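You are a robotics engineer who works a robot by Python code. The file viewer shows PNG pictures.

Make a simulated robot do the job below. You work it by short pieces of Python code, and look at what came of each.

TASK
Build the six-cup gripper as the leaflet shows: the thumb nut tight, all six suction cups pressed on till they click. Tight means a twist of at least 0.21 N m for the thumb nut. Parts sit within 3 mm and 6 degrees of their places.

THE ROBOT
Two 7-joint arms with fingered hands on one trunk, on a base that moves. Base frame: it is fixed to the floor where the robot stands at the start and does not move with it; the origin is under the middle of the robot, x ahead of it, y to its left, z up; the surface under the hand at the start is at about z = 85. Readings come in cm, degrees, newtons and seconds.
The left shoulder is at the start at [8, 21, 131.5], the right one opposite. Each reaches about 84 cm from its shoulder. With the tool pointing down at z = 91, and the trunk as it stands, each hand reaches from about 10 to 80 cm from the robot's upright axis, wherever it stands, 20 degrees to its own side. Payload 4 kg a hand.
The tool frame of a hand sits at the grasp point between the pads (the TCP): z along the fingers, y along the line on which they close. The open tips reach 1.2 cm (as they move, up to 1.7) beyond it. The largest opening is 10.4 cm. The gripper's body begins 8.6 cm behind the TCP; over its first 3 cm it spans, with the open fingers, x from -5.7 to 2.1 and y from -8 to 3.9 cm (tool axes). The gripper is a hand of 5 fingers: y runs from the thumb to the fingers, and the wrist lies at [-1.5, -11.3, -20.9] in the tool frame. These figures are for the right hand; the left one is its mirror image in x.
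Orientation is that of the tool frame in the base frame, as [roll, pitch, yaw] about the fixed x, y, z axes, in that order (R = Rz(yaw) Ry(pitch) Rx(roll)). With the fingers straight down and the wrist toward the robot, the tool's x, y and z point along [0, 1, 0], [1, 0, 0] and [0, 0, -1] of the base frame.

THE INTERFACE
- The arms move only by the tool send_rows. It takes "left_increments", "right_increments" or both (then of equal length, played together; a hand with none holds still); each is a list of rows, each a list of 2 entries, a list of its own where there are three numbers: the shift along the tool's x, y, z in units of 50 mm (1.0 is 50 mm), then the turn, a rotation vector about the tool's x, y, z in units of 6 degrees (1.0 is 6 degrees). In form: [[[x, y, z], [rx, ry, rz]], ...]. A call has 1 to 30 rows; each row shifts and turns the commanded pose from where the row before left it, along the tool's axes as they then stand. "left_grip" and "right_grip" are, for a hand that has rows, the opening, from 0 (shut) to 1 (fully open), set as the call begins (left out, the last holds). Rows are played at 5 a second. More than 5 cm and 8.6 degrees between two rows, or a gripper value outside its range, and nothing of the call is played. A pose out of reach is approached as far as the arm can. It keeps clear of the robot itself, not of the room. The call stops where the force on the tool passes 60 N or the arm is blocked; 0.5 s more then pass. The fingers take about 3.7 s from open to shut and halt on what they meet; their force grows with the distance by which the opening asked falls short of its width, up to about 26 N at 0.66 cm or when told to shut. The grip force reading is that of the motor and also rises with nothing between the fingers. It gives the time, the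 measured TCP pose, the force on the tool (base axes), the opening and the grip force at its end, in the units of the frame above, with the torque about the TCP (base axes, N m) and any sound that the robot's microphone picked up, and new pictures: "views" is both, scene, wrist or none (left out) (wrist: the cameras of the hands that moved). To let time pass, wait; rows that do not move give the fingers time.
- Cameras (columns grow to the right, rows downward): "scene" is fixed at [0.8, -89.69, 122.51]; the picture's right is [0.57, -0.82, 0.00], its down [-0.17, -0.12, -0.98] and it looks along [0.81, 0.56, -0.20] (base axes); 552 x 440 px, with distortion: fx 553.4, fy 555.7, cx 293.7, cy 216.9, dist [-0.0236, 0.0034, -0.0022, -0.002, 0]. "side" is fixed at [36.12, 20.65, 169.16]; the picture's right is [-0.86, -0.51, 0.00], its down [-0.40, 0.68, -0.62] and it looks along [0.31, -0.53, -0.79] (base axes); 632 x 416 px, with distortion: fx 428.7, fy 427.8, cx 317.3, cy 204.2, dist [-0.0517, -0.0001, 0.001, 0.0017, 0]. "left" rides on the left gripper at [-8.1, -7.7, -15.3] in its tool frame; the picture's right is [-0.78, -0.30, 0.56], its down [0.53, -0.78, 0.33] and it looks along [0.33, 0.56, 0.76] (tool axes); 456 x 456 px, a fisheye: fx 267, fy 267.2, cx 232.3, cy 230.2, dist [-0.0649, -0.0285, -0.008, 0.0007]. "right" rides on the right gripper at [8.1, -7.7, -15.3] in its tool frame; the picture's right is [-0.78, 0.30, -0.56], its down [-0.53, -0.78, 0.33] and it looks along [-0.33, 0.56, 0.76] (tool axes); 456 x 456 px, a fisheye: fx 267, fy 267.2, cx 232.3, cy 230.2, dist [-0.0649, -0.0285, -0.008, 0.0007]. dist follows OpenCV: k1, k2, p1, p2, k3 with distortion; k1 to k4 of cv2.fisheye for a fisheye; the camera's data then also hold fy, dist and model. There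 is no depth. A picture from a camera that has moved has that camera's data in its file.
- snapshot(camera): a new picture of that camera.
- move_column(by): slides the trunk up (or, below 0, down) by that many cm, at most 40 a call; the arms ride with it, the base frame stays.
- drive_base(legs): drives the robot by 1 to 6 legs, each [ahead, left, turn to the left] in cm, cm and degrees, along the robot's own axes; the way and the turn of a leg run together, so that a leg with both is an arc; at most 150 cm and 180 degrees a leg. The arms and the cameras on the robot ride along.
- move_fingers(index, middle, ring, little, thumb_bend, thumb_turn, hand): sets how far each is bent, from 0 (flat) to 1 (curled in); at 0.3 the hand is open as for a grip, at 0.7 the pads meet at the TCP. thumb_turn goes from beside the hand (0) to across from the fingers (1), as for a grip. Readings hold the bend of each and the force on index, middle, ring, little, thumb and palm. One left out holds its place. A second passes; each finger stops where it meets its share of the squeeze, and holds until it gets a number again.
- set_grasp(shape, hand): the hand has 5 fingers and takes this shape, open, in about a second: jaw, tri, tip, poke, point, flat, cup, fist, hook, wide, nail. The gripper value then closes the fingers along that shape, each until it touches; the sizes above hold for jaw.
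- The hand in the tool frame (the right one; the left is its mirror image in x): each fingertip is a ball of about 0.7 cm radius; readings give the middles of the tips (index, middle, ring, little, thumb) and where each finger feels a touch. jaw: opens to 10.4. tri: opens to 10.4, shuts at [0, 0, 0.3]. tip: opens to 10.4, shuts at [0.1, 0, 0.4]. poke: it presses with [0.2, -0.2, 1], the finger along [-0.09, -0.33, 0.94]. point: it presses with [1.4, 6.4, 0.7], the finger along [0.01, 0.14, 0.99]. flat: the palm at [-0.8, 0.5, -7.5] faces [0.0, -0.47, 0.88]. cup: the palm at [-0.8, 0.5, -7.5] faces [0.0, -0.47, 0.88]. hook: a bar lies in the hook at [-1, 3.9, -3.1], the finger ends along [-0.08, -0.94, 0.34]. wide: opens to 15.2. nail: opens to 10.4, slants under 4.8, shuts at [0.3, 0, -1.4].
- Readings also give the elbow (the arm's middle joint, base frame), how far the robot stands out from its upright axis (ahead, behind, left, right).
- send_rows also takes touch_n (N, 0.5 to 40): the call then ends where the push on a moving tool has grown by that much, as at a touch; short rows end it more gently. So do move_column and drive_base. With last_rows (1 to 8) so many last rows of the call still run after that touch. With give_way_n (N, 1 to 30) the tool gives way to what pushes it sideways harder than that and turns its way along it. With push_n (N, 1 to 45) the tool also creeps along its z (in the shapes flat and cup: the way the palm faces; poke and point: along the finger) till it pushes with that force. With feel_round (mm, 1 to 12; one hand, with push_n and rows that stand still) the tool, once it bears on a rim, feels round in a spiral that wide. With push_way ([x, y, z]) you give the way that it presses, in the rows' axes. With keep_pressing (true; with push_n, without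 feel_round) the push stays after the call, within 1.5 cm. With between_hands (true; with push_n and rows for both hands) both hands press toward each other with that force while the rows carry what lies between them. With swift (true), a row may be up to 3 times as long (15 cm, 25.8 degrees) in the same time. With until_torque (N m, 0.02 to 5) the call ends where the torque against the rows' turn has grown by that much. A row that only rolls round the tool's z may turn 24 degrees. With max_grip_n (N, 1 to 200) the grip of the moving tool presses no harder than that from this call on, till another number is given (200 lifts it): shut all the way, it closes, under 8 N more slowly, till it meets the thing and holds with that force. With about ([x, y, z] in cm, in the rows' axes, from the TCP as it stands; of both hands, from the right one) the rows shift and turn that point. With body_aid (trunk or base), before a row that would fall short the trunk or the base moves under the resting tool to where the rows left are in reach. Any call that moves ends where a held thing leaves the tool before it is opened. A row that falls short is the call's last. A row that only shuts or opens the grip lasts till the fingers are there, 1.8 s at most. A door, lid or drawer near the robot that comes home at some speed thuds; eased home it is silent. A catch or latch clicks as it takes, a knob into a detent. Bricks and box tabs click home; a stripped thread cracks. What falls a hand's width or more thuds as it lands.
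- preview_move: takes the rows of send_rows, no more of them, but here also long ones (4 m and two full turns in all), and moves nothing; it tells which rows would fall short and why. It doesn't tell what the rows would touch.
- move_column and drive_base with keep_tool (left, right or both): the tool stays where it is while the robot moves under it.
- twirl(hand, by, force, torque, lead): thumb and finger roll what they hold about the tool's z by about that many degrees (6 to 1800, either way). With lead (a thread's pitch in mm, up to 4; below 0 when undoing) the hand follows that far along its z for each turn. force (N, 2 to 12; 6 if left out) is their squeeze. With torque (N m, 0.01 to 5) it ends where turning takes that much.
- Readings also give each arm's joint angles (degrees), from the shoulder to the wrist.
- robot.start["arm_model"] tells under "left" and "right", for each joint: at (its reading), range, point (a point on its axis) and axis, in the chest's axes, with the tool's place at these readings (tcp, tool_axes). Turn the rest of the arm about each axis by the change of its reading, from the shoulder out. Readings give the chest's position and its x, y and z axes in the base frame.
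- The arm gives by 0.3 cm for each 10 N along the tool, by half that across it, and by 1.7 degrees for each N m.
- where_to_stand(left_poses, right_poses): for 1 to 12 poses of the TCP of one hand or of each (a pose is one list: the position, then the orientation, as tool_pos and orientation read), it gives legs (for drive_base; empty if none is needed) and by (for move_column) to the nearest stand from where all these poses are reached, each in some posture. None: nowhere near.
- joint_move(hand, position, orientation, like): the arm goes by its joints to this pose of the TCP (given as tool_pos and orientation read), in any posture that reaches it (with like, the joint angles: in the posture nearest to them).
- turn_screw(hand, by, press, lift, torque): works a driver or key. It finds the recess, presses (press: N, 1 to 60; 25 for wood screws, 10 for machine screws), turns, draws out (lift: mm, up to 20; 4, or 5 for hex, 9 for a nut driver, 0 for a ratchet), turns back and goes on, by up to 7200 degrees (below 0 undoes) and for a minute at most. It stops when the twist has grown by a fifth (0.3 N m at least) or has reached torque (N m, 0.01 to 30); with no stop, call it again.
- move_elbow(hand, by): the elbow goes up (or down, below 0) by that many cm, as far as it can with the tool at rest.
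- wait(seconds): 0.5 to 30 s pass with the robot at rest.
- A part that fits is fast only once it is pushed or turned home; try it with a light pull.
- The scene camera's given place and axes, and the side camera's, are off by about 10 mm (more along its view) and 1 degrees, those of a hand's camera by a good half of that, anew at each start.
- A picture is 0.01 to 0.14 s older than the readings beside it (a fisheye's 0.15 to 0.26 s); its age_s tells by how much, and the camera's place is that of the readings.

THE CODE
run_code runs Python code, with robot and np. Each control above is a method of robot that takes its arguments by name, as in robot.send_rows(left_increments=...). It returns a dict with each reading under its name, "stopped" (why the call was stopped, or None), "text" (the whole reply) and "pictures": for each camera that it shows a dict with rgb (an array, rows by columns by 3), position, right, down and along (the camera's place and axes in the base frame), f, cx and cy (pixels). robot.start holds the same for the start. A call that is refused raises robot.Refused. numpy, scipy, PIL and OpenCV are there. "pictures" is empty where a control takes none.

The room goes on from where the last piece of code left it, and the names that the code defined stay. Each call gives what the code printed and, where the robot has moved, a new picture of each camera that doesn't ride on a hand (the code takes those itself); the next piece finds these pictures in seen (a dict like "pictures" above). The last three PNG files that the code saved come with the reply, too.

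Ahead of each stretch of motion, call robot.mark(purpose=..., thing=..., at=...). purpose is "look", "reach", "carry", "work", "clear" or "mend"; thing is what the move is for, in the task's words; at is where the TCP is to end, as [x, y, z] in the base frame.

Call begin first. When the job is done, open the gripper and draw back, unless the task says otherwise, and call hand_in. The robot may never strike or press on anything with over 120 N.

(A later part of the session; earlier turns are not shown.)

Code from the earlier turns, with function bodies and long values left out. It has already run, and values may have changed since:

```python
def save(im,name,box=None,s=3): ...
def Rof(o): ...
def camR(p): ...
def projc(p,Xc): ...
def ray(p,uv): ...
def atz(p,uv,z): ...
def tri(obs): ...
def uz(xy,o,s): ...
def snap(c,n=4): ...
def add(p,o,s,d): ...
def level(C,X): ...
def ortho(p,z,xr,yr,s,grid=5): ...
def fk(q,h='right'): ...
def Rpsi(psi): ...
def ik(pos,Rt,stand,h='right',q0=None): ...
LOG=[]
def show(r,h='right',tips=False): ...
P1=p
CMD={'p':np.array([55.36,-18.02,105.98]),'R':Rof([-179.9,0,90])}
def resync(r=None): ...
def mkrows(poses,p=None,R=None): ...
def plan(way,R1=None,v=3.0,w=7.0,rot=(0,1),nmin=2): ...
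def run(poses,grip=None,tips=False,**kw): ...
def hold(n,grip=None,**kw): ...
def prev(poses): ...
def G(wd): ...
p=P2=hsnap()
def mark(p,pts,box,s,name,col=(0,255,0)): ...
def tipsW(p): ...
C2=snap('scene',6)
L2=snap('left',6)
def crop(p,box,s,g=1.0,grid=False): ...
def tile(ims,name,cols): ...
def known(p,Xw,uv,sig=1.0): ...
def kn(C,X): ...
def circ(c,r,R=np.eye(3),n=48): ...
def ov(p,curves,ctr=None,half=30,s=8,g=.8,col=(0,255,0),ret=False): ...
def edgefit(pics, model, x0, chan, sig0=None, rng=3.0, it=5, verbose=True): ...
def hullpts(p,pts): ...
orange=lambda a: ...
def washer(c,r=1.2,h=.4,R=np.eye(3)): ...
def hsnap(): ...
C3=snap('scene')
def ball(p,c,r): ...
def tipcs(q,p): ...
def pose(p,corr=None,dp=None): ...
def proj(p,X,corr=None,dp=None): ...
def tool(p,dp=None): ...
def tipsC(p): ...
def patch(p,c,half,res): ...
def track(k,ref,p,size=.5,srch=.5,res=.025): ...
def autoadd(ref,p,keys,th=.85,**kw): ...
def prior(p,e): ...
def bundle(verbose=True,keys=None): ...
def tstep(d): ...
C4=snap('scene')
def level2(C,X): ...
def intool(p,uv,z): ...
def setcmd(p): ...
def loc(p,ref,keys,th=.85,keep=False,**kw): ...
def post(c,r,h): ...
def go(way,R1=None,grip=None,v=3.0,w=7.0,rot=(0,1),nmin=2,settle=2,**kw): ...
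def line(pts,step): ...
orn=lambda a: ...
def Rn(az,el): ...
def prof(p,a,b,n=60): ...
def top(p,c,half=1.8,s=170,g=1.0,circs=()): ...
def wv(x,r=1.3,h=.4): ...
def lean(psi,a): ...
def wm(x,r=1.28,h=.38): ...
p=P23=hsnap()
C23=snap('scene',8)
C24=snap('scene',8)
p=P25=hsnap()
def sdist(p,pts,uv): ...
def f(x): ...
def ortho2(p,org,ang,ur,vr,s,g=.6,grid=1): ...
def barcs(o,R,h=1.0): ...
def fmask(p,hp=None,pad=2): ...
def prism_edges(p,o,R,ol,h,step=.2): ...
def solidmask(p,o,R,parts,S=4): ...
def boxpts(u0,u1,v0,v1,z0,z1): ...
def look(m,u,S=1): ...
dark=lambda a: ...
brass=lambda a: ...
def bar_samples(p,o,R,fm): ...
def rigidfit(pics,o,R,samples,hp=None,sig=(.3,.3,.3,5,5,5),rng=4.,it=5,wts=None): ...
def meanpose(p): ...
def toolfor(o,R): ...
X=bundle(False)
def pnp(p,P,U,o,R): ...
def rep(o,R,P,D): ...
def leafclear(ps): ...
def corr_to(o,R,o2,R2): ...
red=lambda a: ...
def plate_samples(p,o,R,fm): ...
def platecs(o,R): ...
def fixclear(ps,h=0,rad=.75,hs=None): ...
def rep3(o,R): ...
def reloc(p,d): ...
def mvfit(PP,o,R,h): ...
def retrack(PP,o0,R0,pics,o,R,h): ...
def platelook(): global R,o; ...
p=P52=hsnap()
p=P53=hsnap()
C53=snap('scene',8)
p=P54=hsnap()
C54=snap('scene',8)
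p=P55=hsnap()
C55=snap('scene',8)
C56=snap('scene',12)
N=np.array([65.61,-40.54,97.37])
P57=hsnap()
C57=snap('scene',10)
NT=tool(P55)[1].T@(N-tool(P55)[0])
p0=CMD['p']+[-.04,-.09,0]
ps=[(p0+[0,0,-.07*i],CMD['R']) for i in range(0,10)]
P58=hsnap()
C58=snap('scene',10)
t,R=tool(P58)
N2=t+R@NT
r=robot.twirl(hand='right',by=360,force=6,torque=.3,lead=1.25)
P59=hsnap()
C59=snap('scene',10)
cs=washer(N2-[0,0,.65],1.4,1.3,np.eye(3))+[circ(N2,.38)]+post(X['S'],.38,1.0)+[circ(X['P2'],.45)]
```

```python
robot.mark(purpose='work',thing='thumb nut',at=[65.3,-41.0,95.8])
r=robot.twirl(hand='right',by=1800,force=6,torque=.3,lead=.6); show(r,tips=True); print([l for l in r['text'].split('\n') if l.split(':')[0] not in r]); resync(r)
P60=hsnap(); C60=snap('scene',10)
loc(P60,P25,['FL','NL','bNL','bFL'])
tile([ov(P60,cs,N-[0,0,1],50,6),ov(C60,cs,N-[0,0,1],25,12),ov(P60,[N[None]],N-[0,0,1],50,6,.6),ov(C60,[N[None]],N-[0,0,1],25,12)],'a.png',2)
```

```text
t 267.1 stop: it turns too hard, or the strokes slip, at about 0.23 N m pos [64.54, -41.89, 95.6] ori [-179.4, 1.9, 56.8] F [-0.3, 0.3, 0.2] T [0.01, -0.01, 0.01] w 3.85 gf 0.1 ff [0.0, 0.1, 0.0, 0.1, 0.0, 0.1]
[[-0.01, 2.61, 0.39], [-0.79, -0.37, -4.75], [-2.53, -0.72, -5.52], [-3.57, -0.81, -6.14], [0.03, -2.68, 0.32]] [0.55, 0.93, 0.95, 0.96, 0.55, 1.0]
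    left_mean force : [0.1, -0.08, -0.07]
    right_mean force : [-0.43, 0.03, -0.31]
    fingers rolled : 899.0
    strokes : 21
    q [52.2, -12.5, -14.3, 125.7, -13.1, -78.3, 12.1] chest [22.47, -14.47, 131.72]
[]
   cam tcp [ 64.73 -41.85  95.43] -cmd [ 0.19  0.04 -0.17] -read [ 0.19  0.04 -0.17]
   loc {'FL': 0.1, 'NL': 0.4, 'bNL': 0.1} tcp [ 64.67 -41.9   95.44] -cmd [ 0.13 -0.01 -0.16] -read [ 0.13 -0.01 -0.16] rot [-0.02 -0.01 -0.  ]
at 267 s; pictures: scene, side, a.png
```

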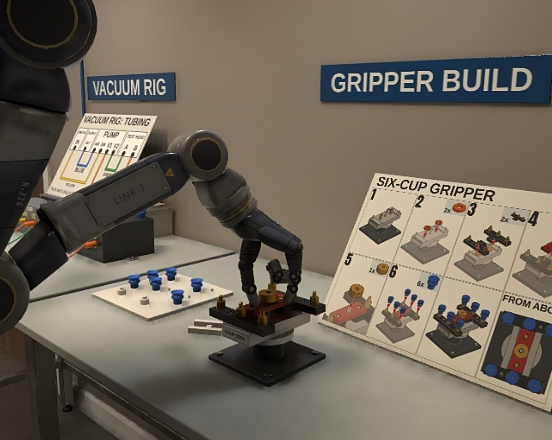

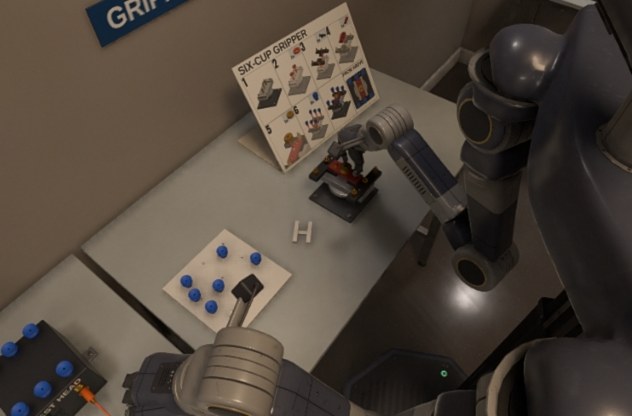

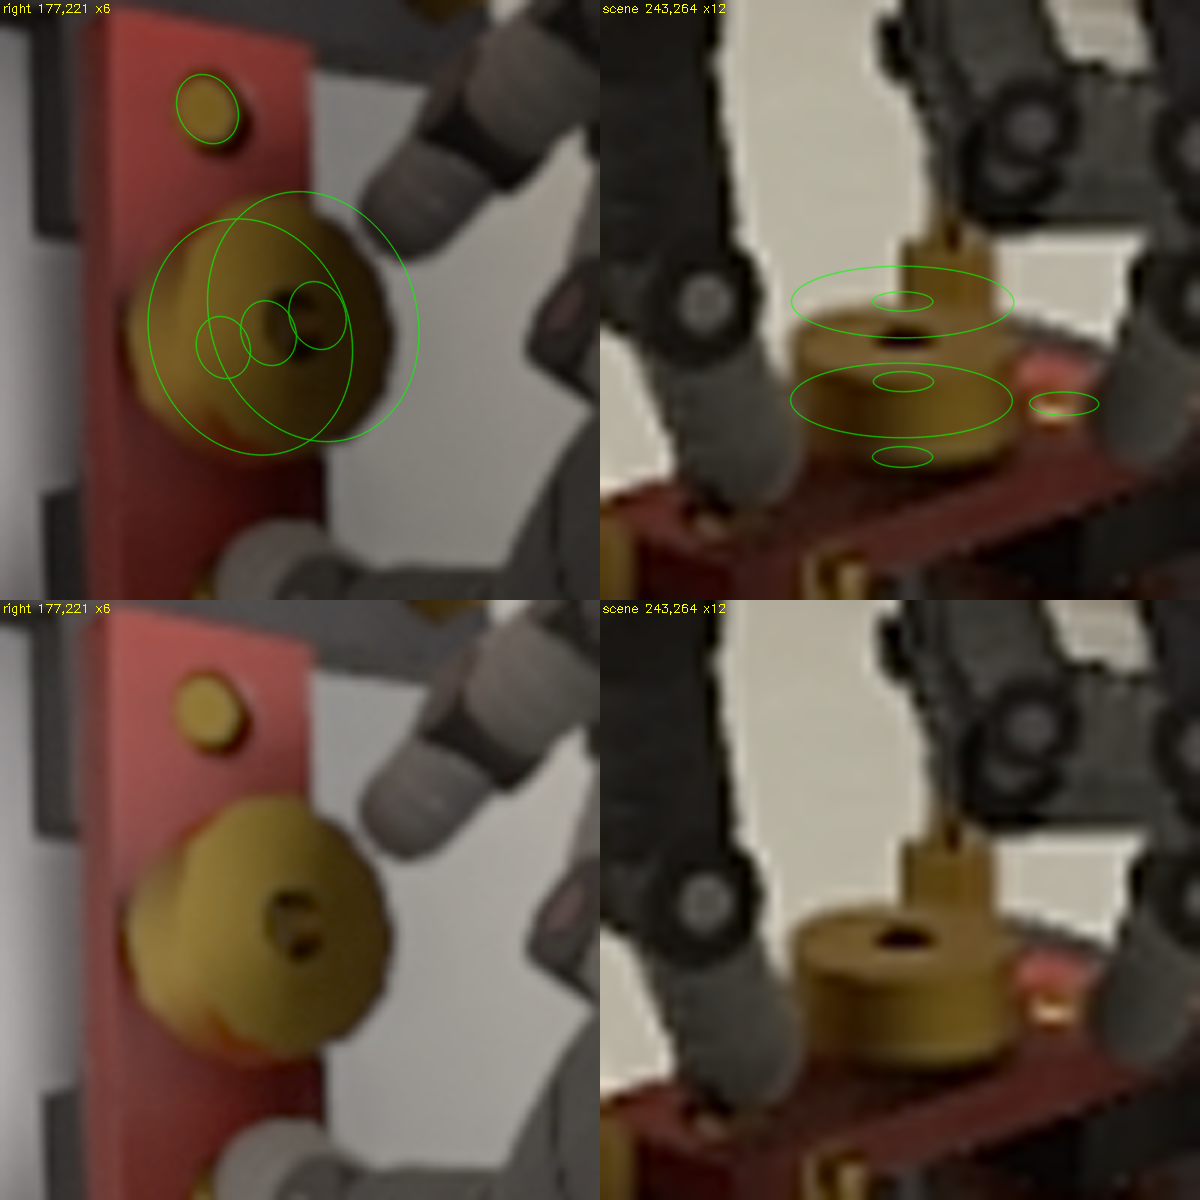

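```python
print(r['text'])
C60=snap('scene',30); S60=snap('side',20)
print(tri([(P60,uz((296,326),(177,221),6)),(C60,uz((304,338),(243,264),12))]))
Sx=X['S']
cs2=[circ([Sx[0],Sx[1],94.42],1.4),circ([Sx[0],Sx[1],95.98],1.4)]
tile([ov(P60,cs2,N-[0,0,1.6],38,8,.6),ov(C60,cs2,N-[0,0,2],19,16,.6),ov(P60,[N[None]],N-[0,0,1.6],38,8,.6),ov(C60,[N[None]],N-[0,0,2],19,16,.6)],'a.png',2)
tile([crop(C60,(315,250,552,420),5)],'b.png',1)
tile([crop(P60,(0,0,456,456),2,.7)],'c.png',1)
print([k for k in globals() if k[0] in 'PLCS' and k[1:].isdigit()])
```

```text
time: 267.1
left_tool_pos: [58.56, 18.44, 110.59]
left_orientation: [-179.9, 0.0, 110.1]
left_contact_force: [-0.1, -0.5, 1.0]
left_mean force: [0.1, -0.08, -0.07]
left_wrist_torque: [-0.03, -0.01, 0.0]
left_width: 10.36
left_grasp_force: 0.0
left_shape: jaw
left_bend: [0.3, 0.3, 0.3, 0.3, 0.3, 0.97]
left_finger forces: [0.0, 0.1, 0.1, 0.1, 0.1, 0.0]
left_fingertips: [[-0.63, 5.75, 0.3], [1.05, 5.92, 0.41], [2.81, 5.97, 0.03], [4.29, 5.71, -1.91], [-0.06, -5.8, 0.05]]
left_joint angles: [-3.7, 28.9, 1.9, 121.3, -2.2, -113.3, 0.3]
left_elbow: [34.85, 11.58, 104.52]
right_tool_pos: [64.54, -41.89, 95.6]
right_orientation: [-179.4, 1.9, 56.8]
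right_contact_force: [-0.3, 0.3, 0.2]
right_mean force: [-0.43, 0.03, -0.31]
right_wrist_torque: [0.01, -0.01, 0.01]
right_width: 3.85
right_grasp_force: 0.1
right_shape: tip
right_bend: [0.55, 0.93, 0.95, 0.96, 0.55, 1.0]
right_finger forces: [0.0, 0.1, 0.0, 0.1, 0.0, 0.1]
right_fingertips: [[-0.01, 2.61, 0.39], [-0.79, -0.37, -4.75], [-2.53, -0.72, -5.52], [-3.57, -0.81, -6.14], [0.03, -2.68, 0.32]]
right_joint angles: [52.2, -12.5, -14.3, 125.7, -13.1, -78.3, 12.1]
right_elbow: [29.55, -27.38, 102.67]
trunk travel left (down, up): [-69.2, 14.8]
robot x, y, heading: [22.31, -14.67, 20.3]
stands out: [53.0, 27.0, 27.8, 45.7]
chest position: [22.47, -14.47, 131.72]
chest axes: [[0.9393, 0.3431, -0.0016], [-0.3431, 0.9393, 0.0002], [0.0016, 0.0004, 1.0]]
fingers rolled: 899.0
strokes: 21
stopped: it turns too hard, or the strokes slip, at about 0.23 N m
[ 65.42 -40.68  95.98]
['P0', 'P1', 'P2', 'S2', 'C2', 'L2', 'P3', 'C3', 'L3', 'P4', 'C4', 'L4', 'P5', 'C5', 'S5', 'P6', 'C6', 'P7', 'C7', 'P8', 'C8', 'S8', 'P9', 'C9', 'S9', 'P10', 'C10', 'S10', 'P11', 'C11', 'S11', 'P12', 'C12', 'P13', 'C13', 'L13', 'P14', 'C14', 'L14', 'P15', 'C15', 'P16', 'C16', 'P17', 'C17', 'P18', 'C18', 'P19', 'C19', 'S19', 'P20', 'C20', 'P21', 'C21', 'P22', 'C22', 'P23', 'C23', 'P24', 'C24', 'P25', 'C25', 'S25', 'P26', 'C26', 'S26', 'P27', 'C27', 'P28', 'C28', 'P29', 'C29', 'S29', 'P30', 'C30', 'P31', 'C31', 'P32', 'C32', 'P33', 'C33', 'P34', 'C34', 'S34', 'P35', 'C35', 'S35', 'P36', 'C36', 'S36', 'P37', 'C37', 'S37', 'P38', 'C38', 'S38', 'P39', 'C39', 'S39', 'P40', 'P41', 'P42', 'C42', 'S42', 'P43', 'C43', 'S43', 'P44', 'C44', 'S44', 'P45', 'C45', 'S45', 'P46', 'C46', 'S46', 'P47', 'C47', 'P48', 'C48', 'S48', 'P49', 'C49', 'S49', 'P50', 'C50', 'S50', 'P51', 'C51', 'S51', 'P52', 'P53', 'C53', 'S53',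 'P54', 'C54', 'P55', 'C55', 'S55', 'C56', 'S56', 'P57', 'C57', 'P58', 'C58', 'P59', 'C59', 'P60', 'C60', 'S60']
at 267 s; pictures: a.png, b.png, c.png
```

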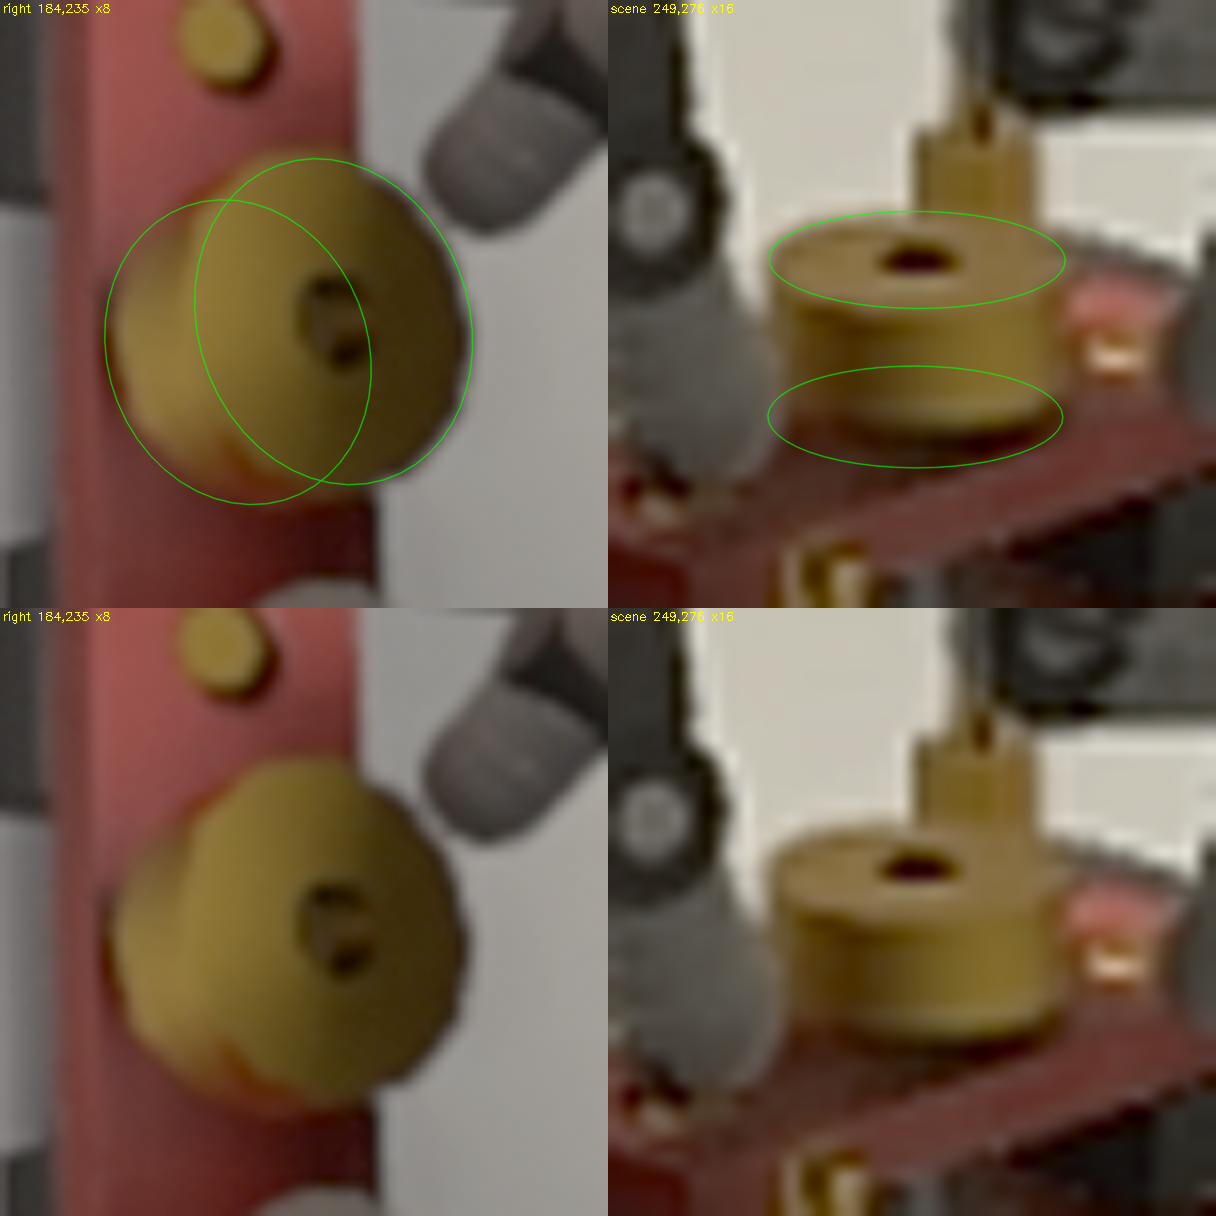

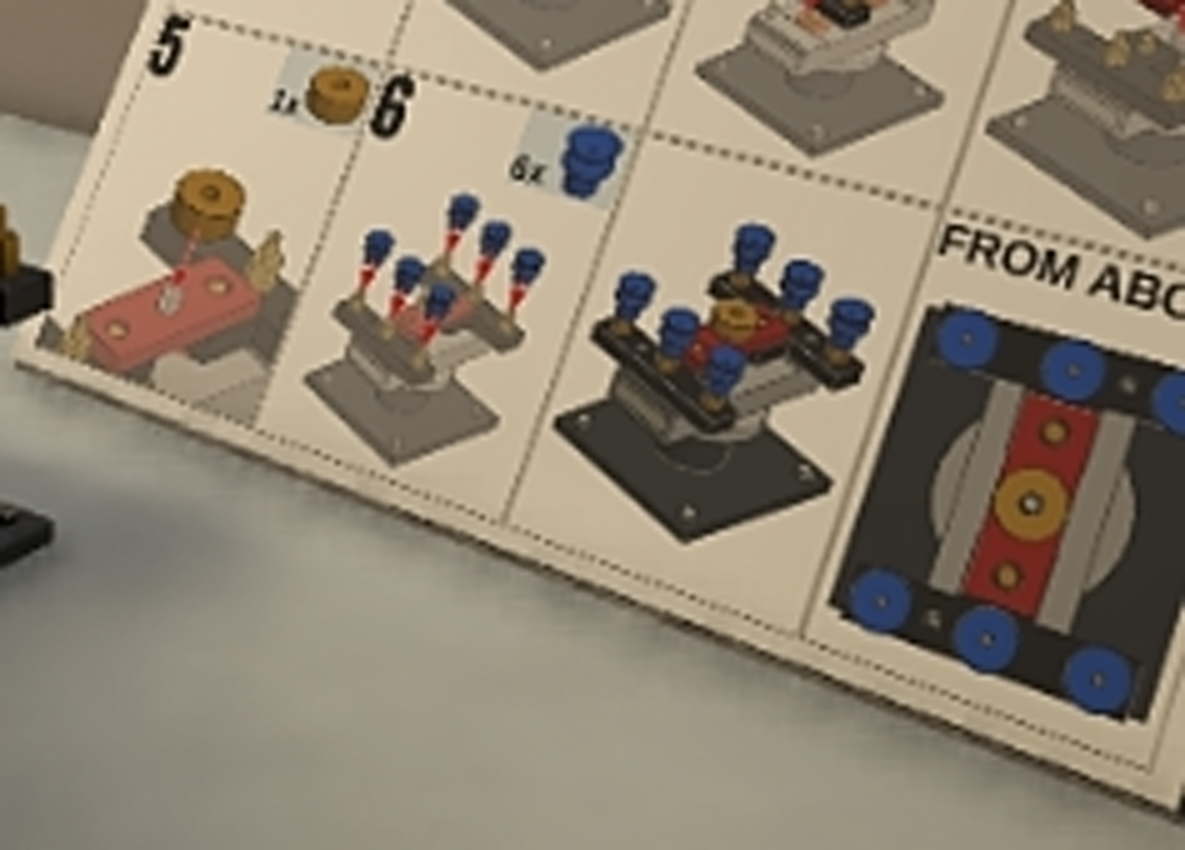

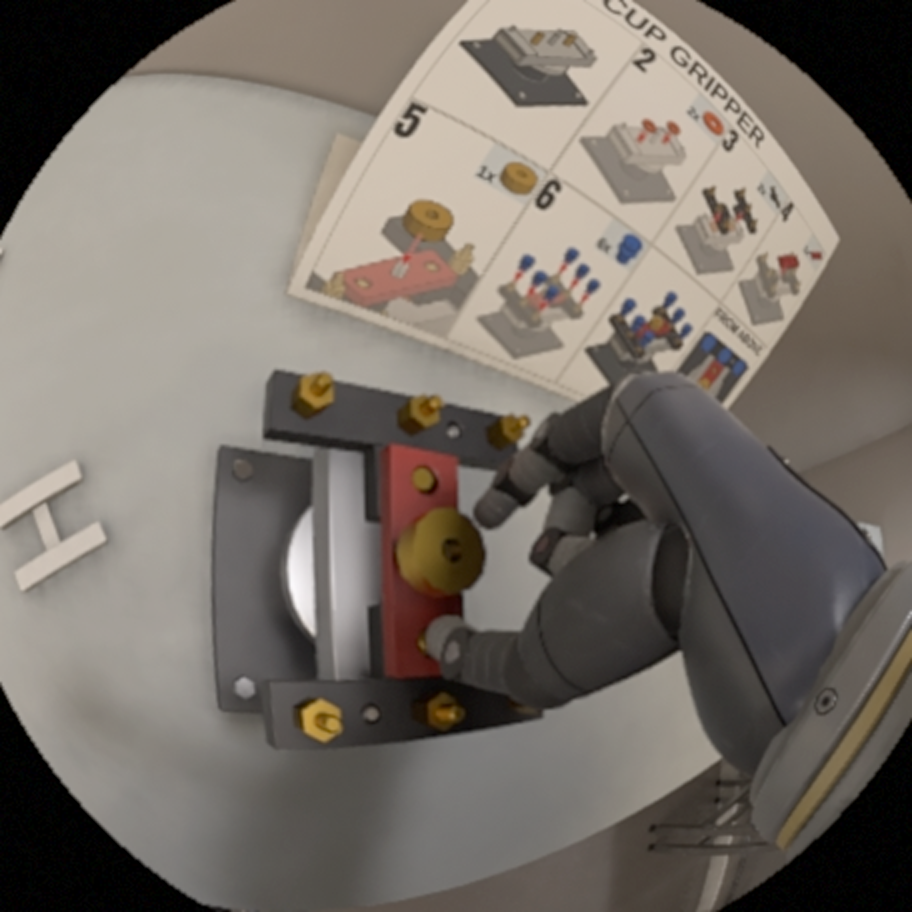

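```python
print(X['nut'])
ims=[]
for p,h,s in [(C2,12,25),(L2,20,15),(P2,20,15),(P1,20,15),(P23,20,15),(P52,30,10)]:
    try: ims.append(ov(p,[circ([X['nut'][0],X['nut'][1],85.7],1.4),circ(X['nut'],1.4)],X['nut']-[0,0,.5],h,s*2//3))
    except Exception as e: print(e)
tile(ims,'a.png',3)
ims=[]
for p,c in [(P53,C53),(P54,C54),(P55,C56)]:
    t=tool(p)[0]; print(t); ims+= [ov(c,[t[None]],t-[0,0,.5],18,12,.7)]
for p,c in [(P53,C53),(P54,C54),(P55,C56)]:
    t=tool(p)[0]; ims+= [ov(p,[t[None]],t-[0,0,.5],54,4,.6)]
tile(ims,'b.png',3)
```

```text
[90.4  -8.72 86.49]
[90.34 -8.79 88.65]
[90.75 -8.92 86.24]
[ 65.55 -40.81  97.03]
at 267 s; pictures: a.png, b.png
```

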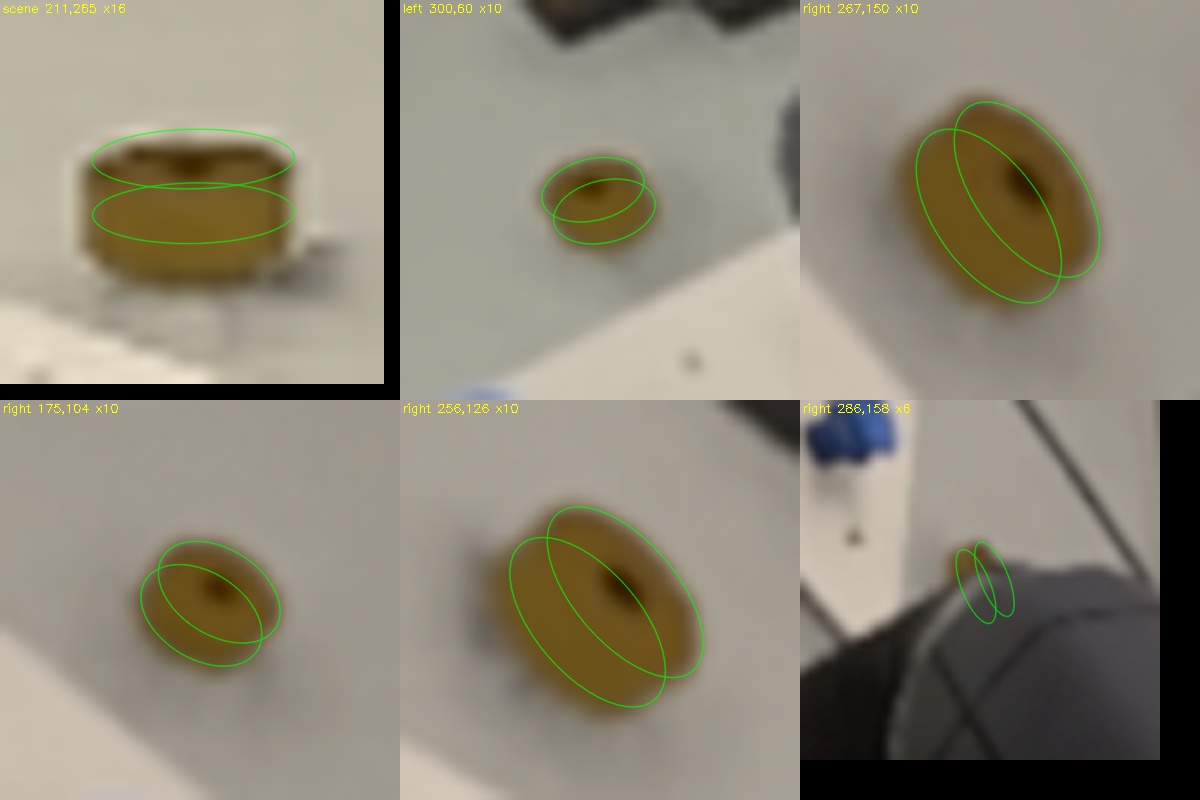

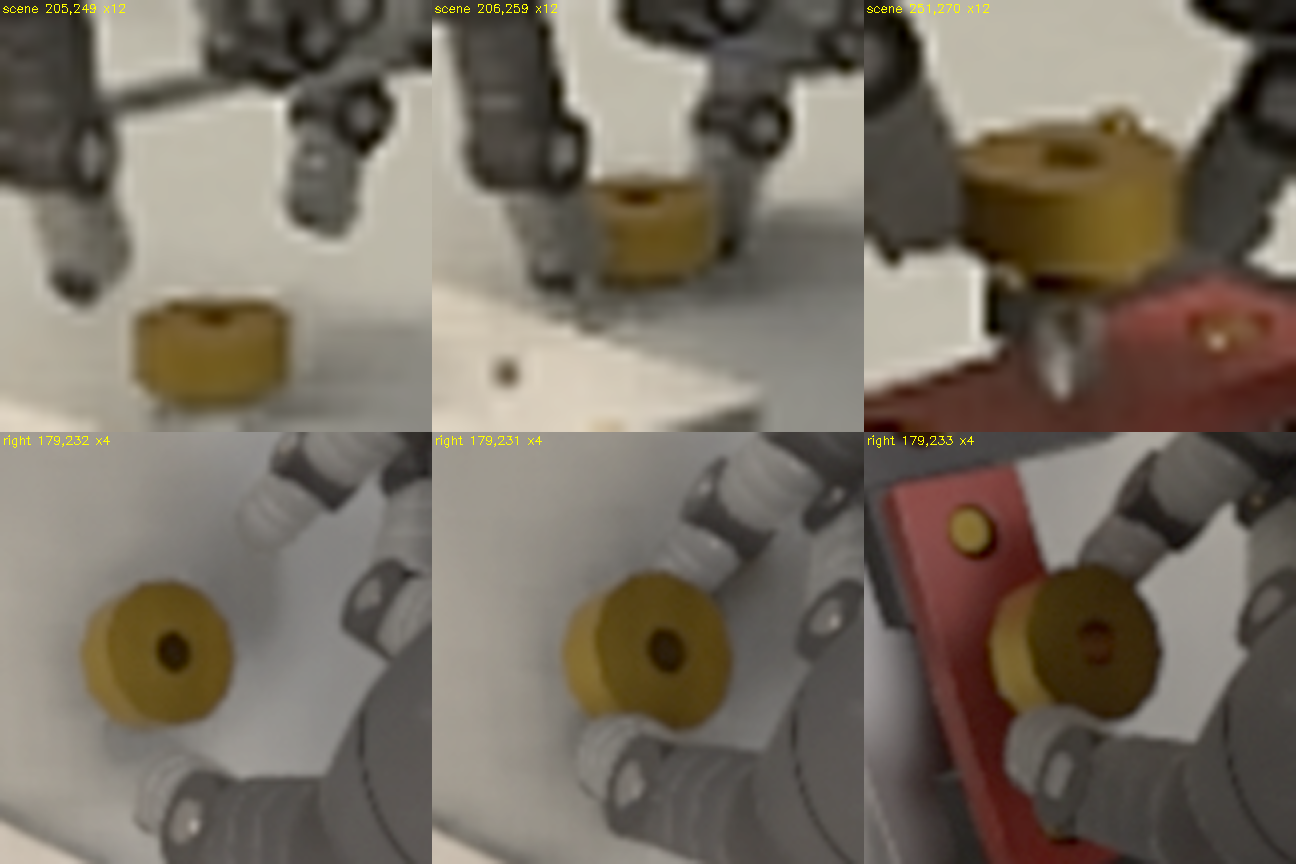

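```python
Cm=dict(C56); Cm['rgb']=((C55['rgb'].astype(float)+C56['rgb'])/2).astype(np.uint8)
box=(252,276,284,306)
tile([crop(c,box,14,.55) for c in (C53,Cm,C57,C58,C59,C60)],'a.png',3)
box=(212,268,236,288)
Ca=dict(C2); Ca['rgb']=np.mean([c['rgb'] for c in (C2,C3,C4,C23,C24)],0).astype(np.uint8)
tile([crop(c,box,22,.8) for c in (C2,C53)],'b.png',2)
```

```text
at 267 s; pictures: a.png, b.png
```

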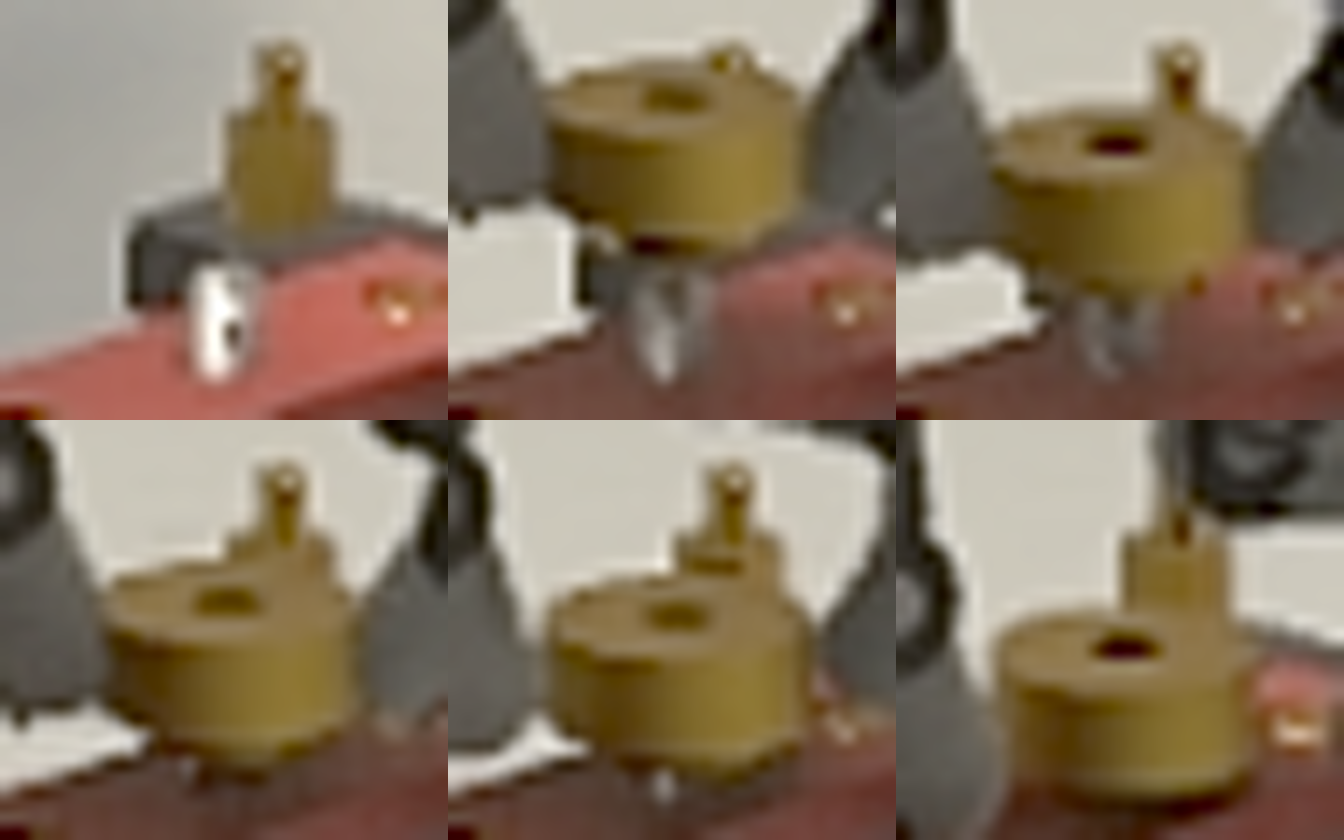

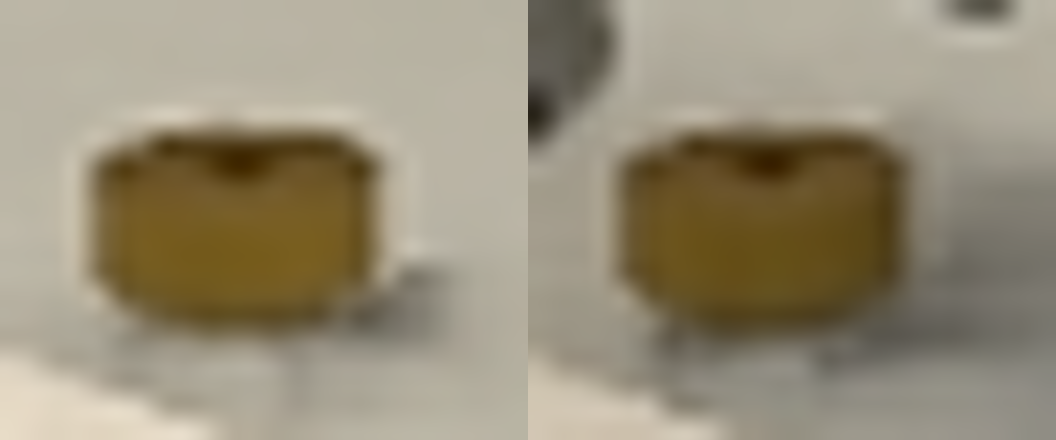

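```python
setcmd(P60)
Rn=Rpsi(-36); tgt=np.array([Sx[0],Sx[1],95.85])-Rn@np.array([0.0,-.12,0])
robot.mark(purpose='mend',thing='thumb nut',at=tgt.tolist())
r=go([CMD['p']+[.1,.15,.3],tgt],Rn,v=.45,settle=3,touch_n=5)
P61=hsnap(); C61=snap('scene',10)
loc(P61,P25,['FL','NL','bNL','bFL'])
t,R=tool(P61); print(R.T@(Sx-t))
tile([ov(P61,cs2,N-[0,0,1.6],50,6,.6),ov(C61,cs2,N-[0,0,2],25,12,.6)],'a.png',2)
```

```text
t 268.9 stop: None pos [65.69, -40.81, 96.07] ori [-179.9, 0.1, 54.2] F [-0.2, 0.0, 0.7] T [0.0, 0.03, 0.01] w 3.85 gf 0.0 ff [0.1, 0.0, 0.1, 0.1, 0.0, 0.0]
    left_mean force : [-0.24, -0.17, 0.08]
    right_mean force : [0.09, -0.04, 0.08]
    right joints allow a turn about the tool's z of : [50.0, -250.0]
    q [50.8, -11.3, -17.0, 125.6, -15.9, -79.7, 18.6] chest [22.47, -14.47, 131.72]
    err [ 0.16 -0.07  0.22] [-0.02  0.14  0.2 ]
   cam tcp [ 65.82 -40.81  95.95] -cmd [ 0.29 -0.07  0.1 ] -read [ 0.13  0.   -0.12]
   loc {'FL': 0.0, 'NL': 0.1, 'bNL': 0.2} tcp [ 65.71 -40.71  95.93] -cmd [0.17 0.03 0.08] -read [ 0.02  0.1  -0.14] rot [ 0.01 -0.02 -0.03]
[-0.12 -0.24  0.52]
at 269 s; pictures: scene, side, a.png
```

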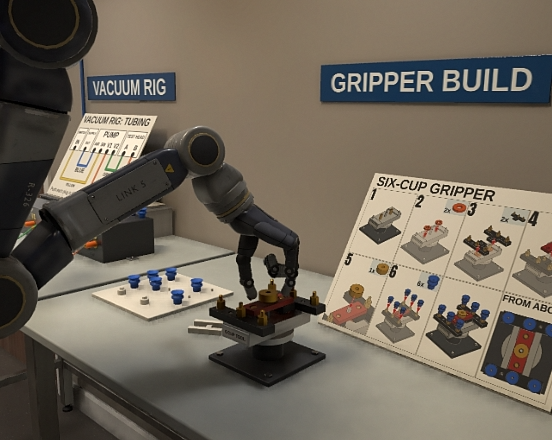

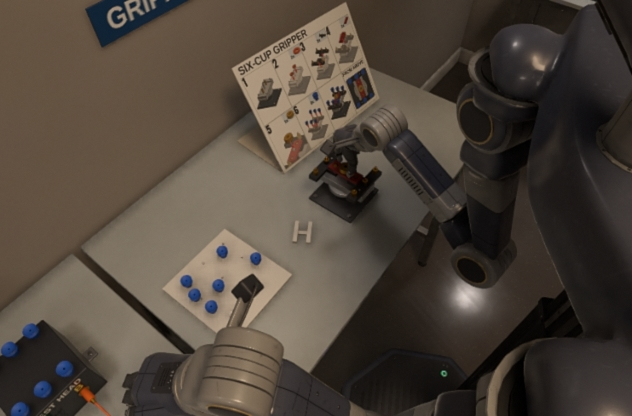

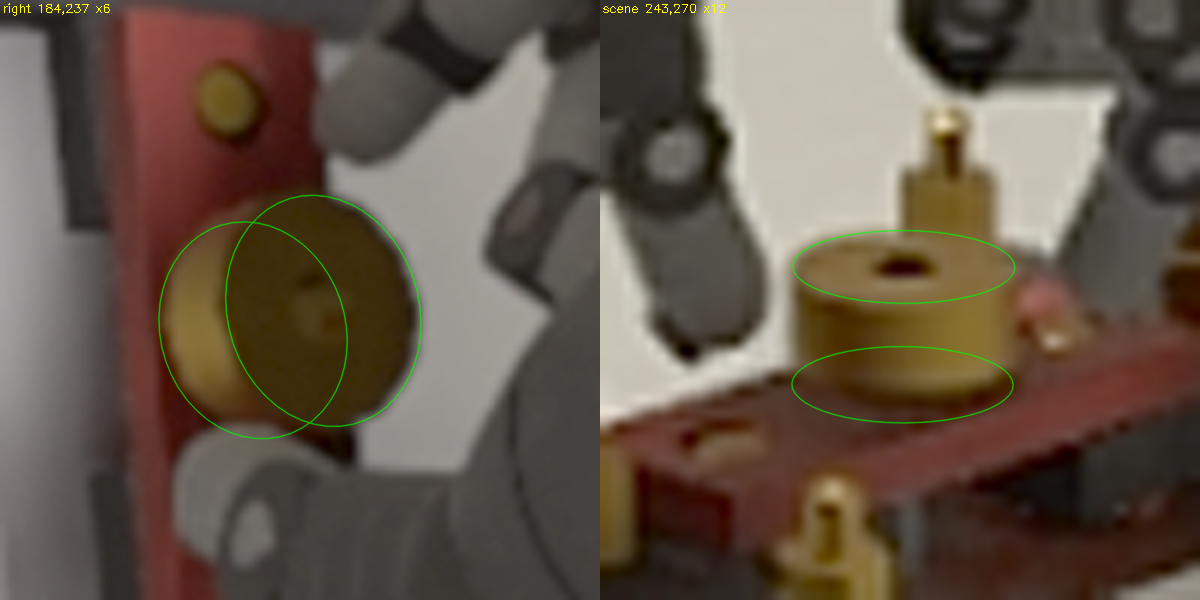

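```python
robot.mark(purpose='work',thing='thumb nut',at=[65.6,-40.8,95.9])
def tw(**kw):
    r=robot.twirl(hand='right',**kw); show(r,tips=True); print([l for l in r['text'].split('\n') if l.split(':')[0] not in r]); resync(r)
    p=hsnap(); c=snap('scene',12)
    loc(p,P25,['FL','NL','bNL','bFL'])
    t,R=tool(p); print('stud in tool',R.T@(Sx-t))
    tile([ov(p,cs2,N-[0,0,1.6],50,6,.6),ov(c,cs2,N-[0,0,2],25,12,.6)],'a.png',2)
    return p,c
P62,C62=tw(by=360,force=6,torque=.1,lead=.5)
```

```text
t 302.6 stop: the twist at the wrist rose to the torque asked for pos [65.71, -40.72, 95.23] ori [179.3, -0.5, 161.0] F [0.2, 0.8, 0.4] T [-0.03, -0.02, 0.01] w 3.85 gf 0.2 ff [0.1, 0.0, 0.0, 0.0, 0.0, 0.0]
[[0.01, 2.53, 0.42], [-0.85, -0.4, -4.7], [-2.49, -0.79, -5.95], [-3.59, -0.87, -6.61], [-0.05, -2.53, 0.19]] [0.56, 0.94, 0.97, 0.99, 0.54, 1.0]
    left_mean force : [0.12, 0.03, 0.14]
    right_mean force : [0.24, -0.1, 0.1]
    fingers rolled : 130.0
    strokes : 5
    q [101.3, 25.1, -55.7, 96.6, 61.6, -106.8, -78.2] chest [22.55, -14.56, 131.74]
[]
   cam tcp [ 65.61 -40.74  95.16] -cmd [-0.1  -0.02 -0.07] -read [-0.1  -0.02 -0.07]
   loc {'NL': 0.0} tcp [ 65.72 -40.73  95.21] -cmd [ 0.01 -0.01 -0.02] -read [ 0.01 -0.01 -0.02] rot [ 0.   -0.01 -0.01]
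stud in tool [ 0.29 -0.03 -0.2 ]
at 303 s; pictures: scene, side, a.png
```

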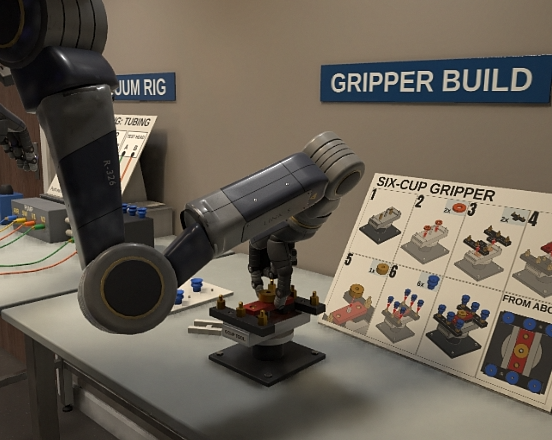

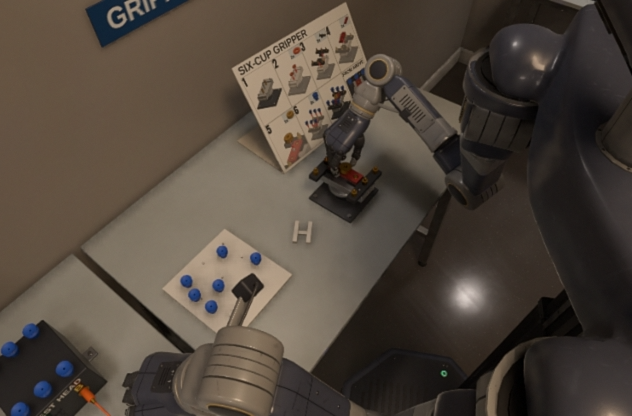

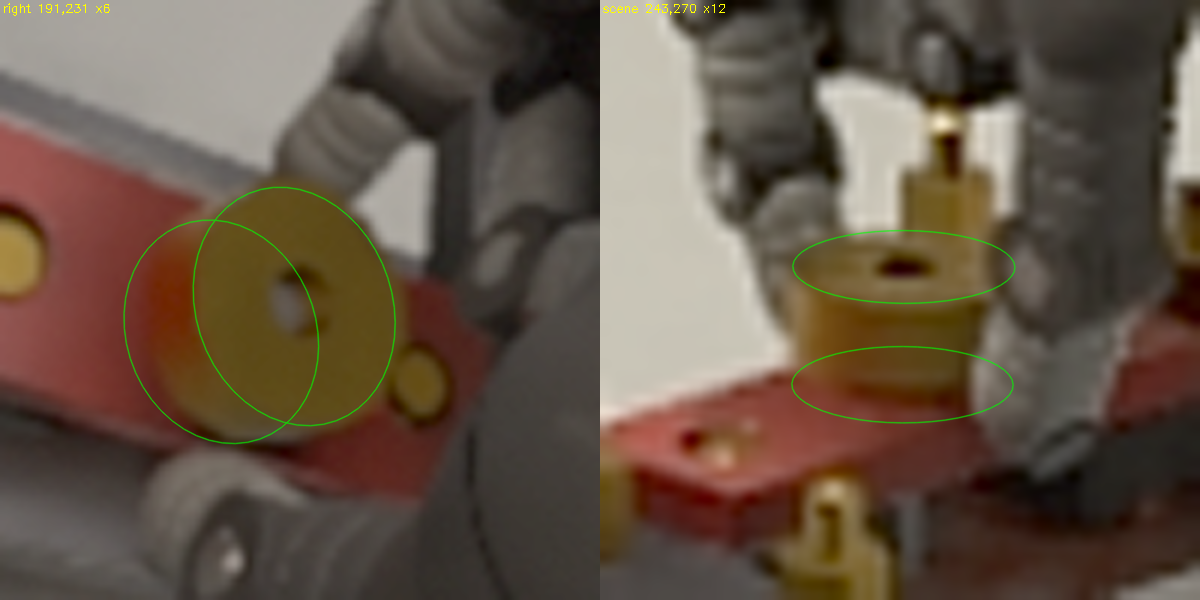

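```python
print(tri([(P53,uz((173,219),(179,232),4)),(C53,uz((768-528,160),(212,268),22))]))
print(tri([(P54,uz((667-432,217),(179,231),4)),(C54,uz((638-432,193),(206,259),12))]))
print([(k,np.round(v,2).tolist()) for k,v in X.items()])
for i,rr in enumerate(LOG):
    if rr['right_tool_pos'][2]<87: print(i,rr['time'],rr['right_tool_pos'],rr['right_orientation'],rr['right_contact_force'],rr['right_shape'],rr['right_width'],(rr['stopped'] or '')[:30])
```

```text
[90.49 -8.72 86.45]
[90.5  -8.77 86.49]
[('A1', [99.33, -14.47, 88.2]), ('A2', [98.69, -18.88, 88.19]), ('A3', [97.89, -23.33, 88.2]), ('A_h', [96.13, -18.55, 86.18]), ('Ac1', [100.92, -13.53, 85.91]), ('Ac2', [98.42, -13.06, 85.94]), ('Ad', [98.33, -21.09, 86.25]), ('At1', [95.08, -16.69, 85.77]), ('At2', [94.59, -19.97, 86.05]), ('B1', [104.07, -33.62, 88.2]), ('B3', [95.25, -32.56, 88.21]), ('BA', [66.6, 5.34, 85.72]), ('BB', [64.47, -14.41, 85.7]), ('BC', [85.2, -16.66, 85.73]), ('BD', [87.38, 3.08, 85.74]), ('B_h', [99.25, -35.66, 86.18]), ('D1', [60.1, -37.86, 93.58]), ('D2', [70.8, -43.48, 93.57]), ('FL', [72.5, -34.95, 85.65]), ('FR', [71.23, -47.74, 85.69]), ('NL', [59.72, -33.57, 85.66]), ('NR', [58.3, -46.39, 85.66]), ('P1', [62.45, -40.34, 94.35]), ('P2', [68.44, -41.0, 94.36]), ('S', [65.44, -40.67, 95.41]), ('bFL', [71.19, -36.08, 86.25]), ('bFR', [69.96, -46.47, 86.25]), ('bNL', [60.88, -34.93, 86.28]), ('bNR', [59.65, -45.27, 86.28]), ('c1', [82.79, -0.6, 87.87]), ('c2', [79.13, 1.08, 87.86]), ('c3', [74.33, 1.39, 87.86]), ('c4', [76.1, -3.32, 87.87]), ('c5', [80.68, -10.5, 87.87]), ('c6', [73.05, -12.89, 87.88]), ('h1', [70.97, -23.97, 86.83]), ('h2', [68.3, -25.29, 86.82]), ('h3', [65.6, -26.59, 86.83]), ('nut', [90.4, -8.72, 86.49]), ('pFL', [72.35, -38.63, 92.24]), ('pFR', [71.67, -44.25, 92.44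]), ('pNL', [59.21, -37.09, 92.43]), ('pNR', [58.49, -42.92, 92.25]), ('w1', [70.05, 0.02, 87.21]), ('w2', [69.15, -7.94, 87.22])]
11 28.2 [59.65, -20.27, 86.57] [-179.9, -34.8, 59.8] [0.0, -0.9, 0.6] tip 1.77 
12 31.5 [59.49, -20.68, 86.91] [179.9, 0.0, 60.1] [0.0, -0.8, 0.1] tip 3.89 
13 33.9 [59.53, -20.63, 86.24] [179.9, -0.1, 60.1] [-0.1, 0.8, 0.3] tip 3.91 stopped in row 9 (right hand):
14 37.0 [59.51, -20.53, 86.28] [179.8, -0.1, 60.1] [0.4, -0.8, 2.7] tip 1.18 
31 90.2 [96.26, -18.48, 86.24] [-179.8, 7.8, 170.9] [0.2, 0.2, 0.2] tip 4.31 stopped in row 10 (right hand)
32 92.3 [96.23, -18.51, 86.21] [-179.8, 7.8, 170.9] [0.5, 0.3, 0.1] tip 2.73 
40 117.2 [99.35, -35.22, 86.36] [179.9, 10.1, 83.2] [-0.3, -1.4, 0.4] tip 4.36 stopped in row 9 (right hand):
41 119.3 [99.3, -35.47, 86.26] [179.9, 10.1, 83.1] [-0.3, -0.1, 1.2] tip 2.45 
48 140.8 [68.21, -25.28, 86.8] [179.7, 10.1, -154.4] [0.6, 0.4, 0.4] tip 4.16 
49 143.1 [68.18, -25.27, 86.82] [179.7, 10.1, -154.4] [0.3, -0.5, 1.0] tip 2.38 
56 161.4 [90.7, -8.94, 86.3] [179.9, 0.0, 85.5] [-0.7, -0.1, 0.1] tip 4.18 
57 163.7 [90.72, -8.96, 86.32] [179.9, 0.0, 85.5] [-0.7, 0.4, 0.0] tip 2.32
at 303 s; pictures: none, as the robot has not moved
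```

```python
P62b=hsnap(); P62['rgb']=snap('right',20)['rgb']; C62=snap('scene',30)
tile([crop(P62,(110,170,350,400),5,.7)],'a.png',1)
tile([crop(C62,(205,270,330,345),10,.7)],'b.png',1)
tile([crop(P60,(120,175,290,385),6,.6)],'c.png',1)
```

```text
cam tcp [ 65.61 -40.74  95.16] -cmd [-0.1  -0.02 -0.07] -read [-0.1  -0.02 -0.07]
at 303 s; pictures: a.png, b.png, c.png
```

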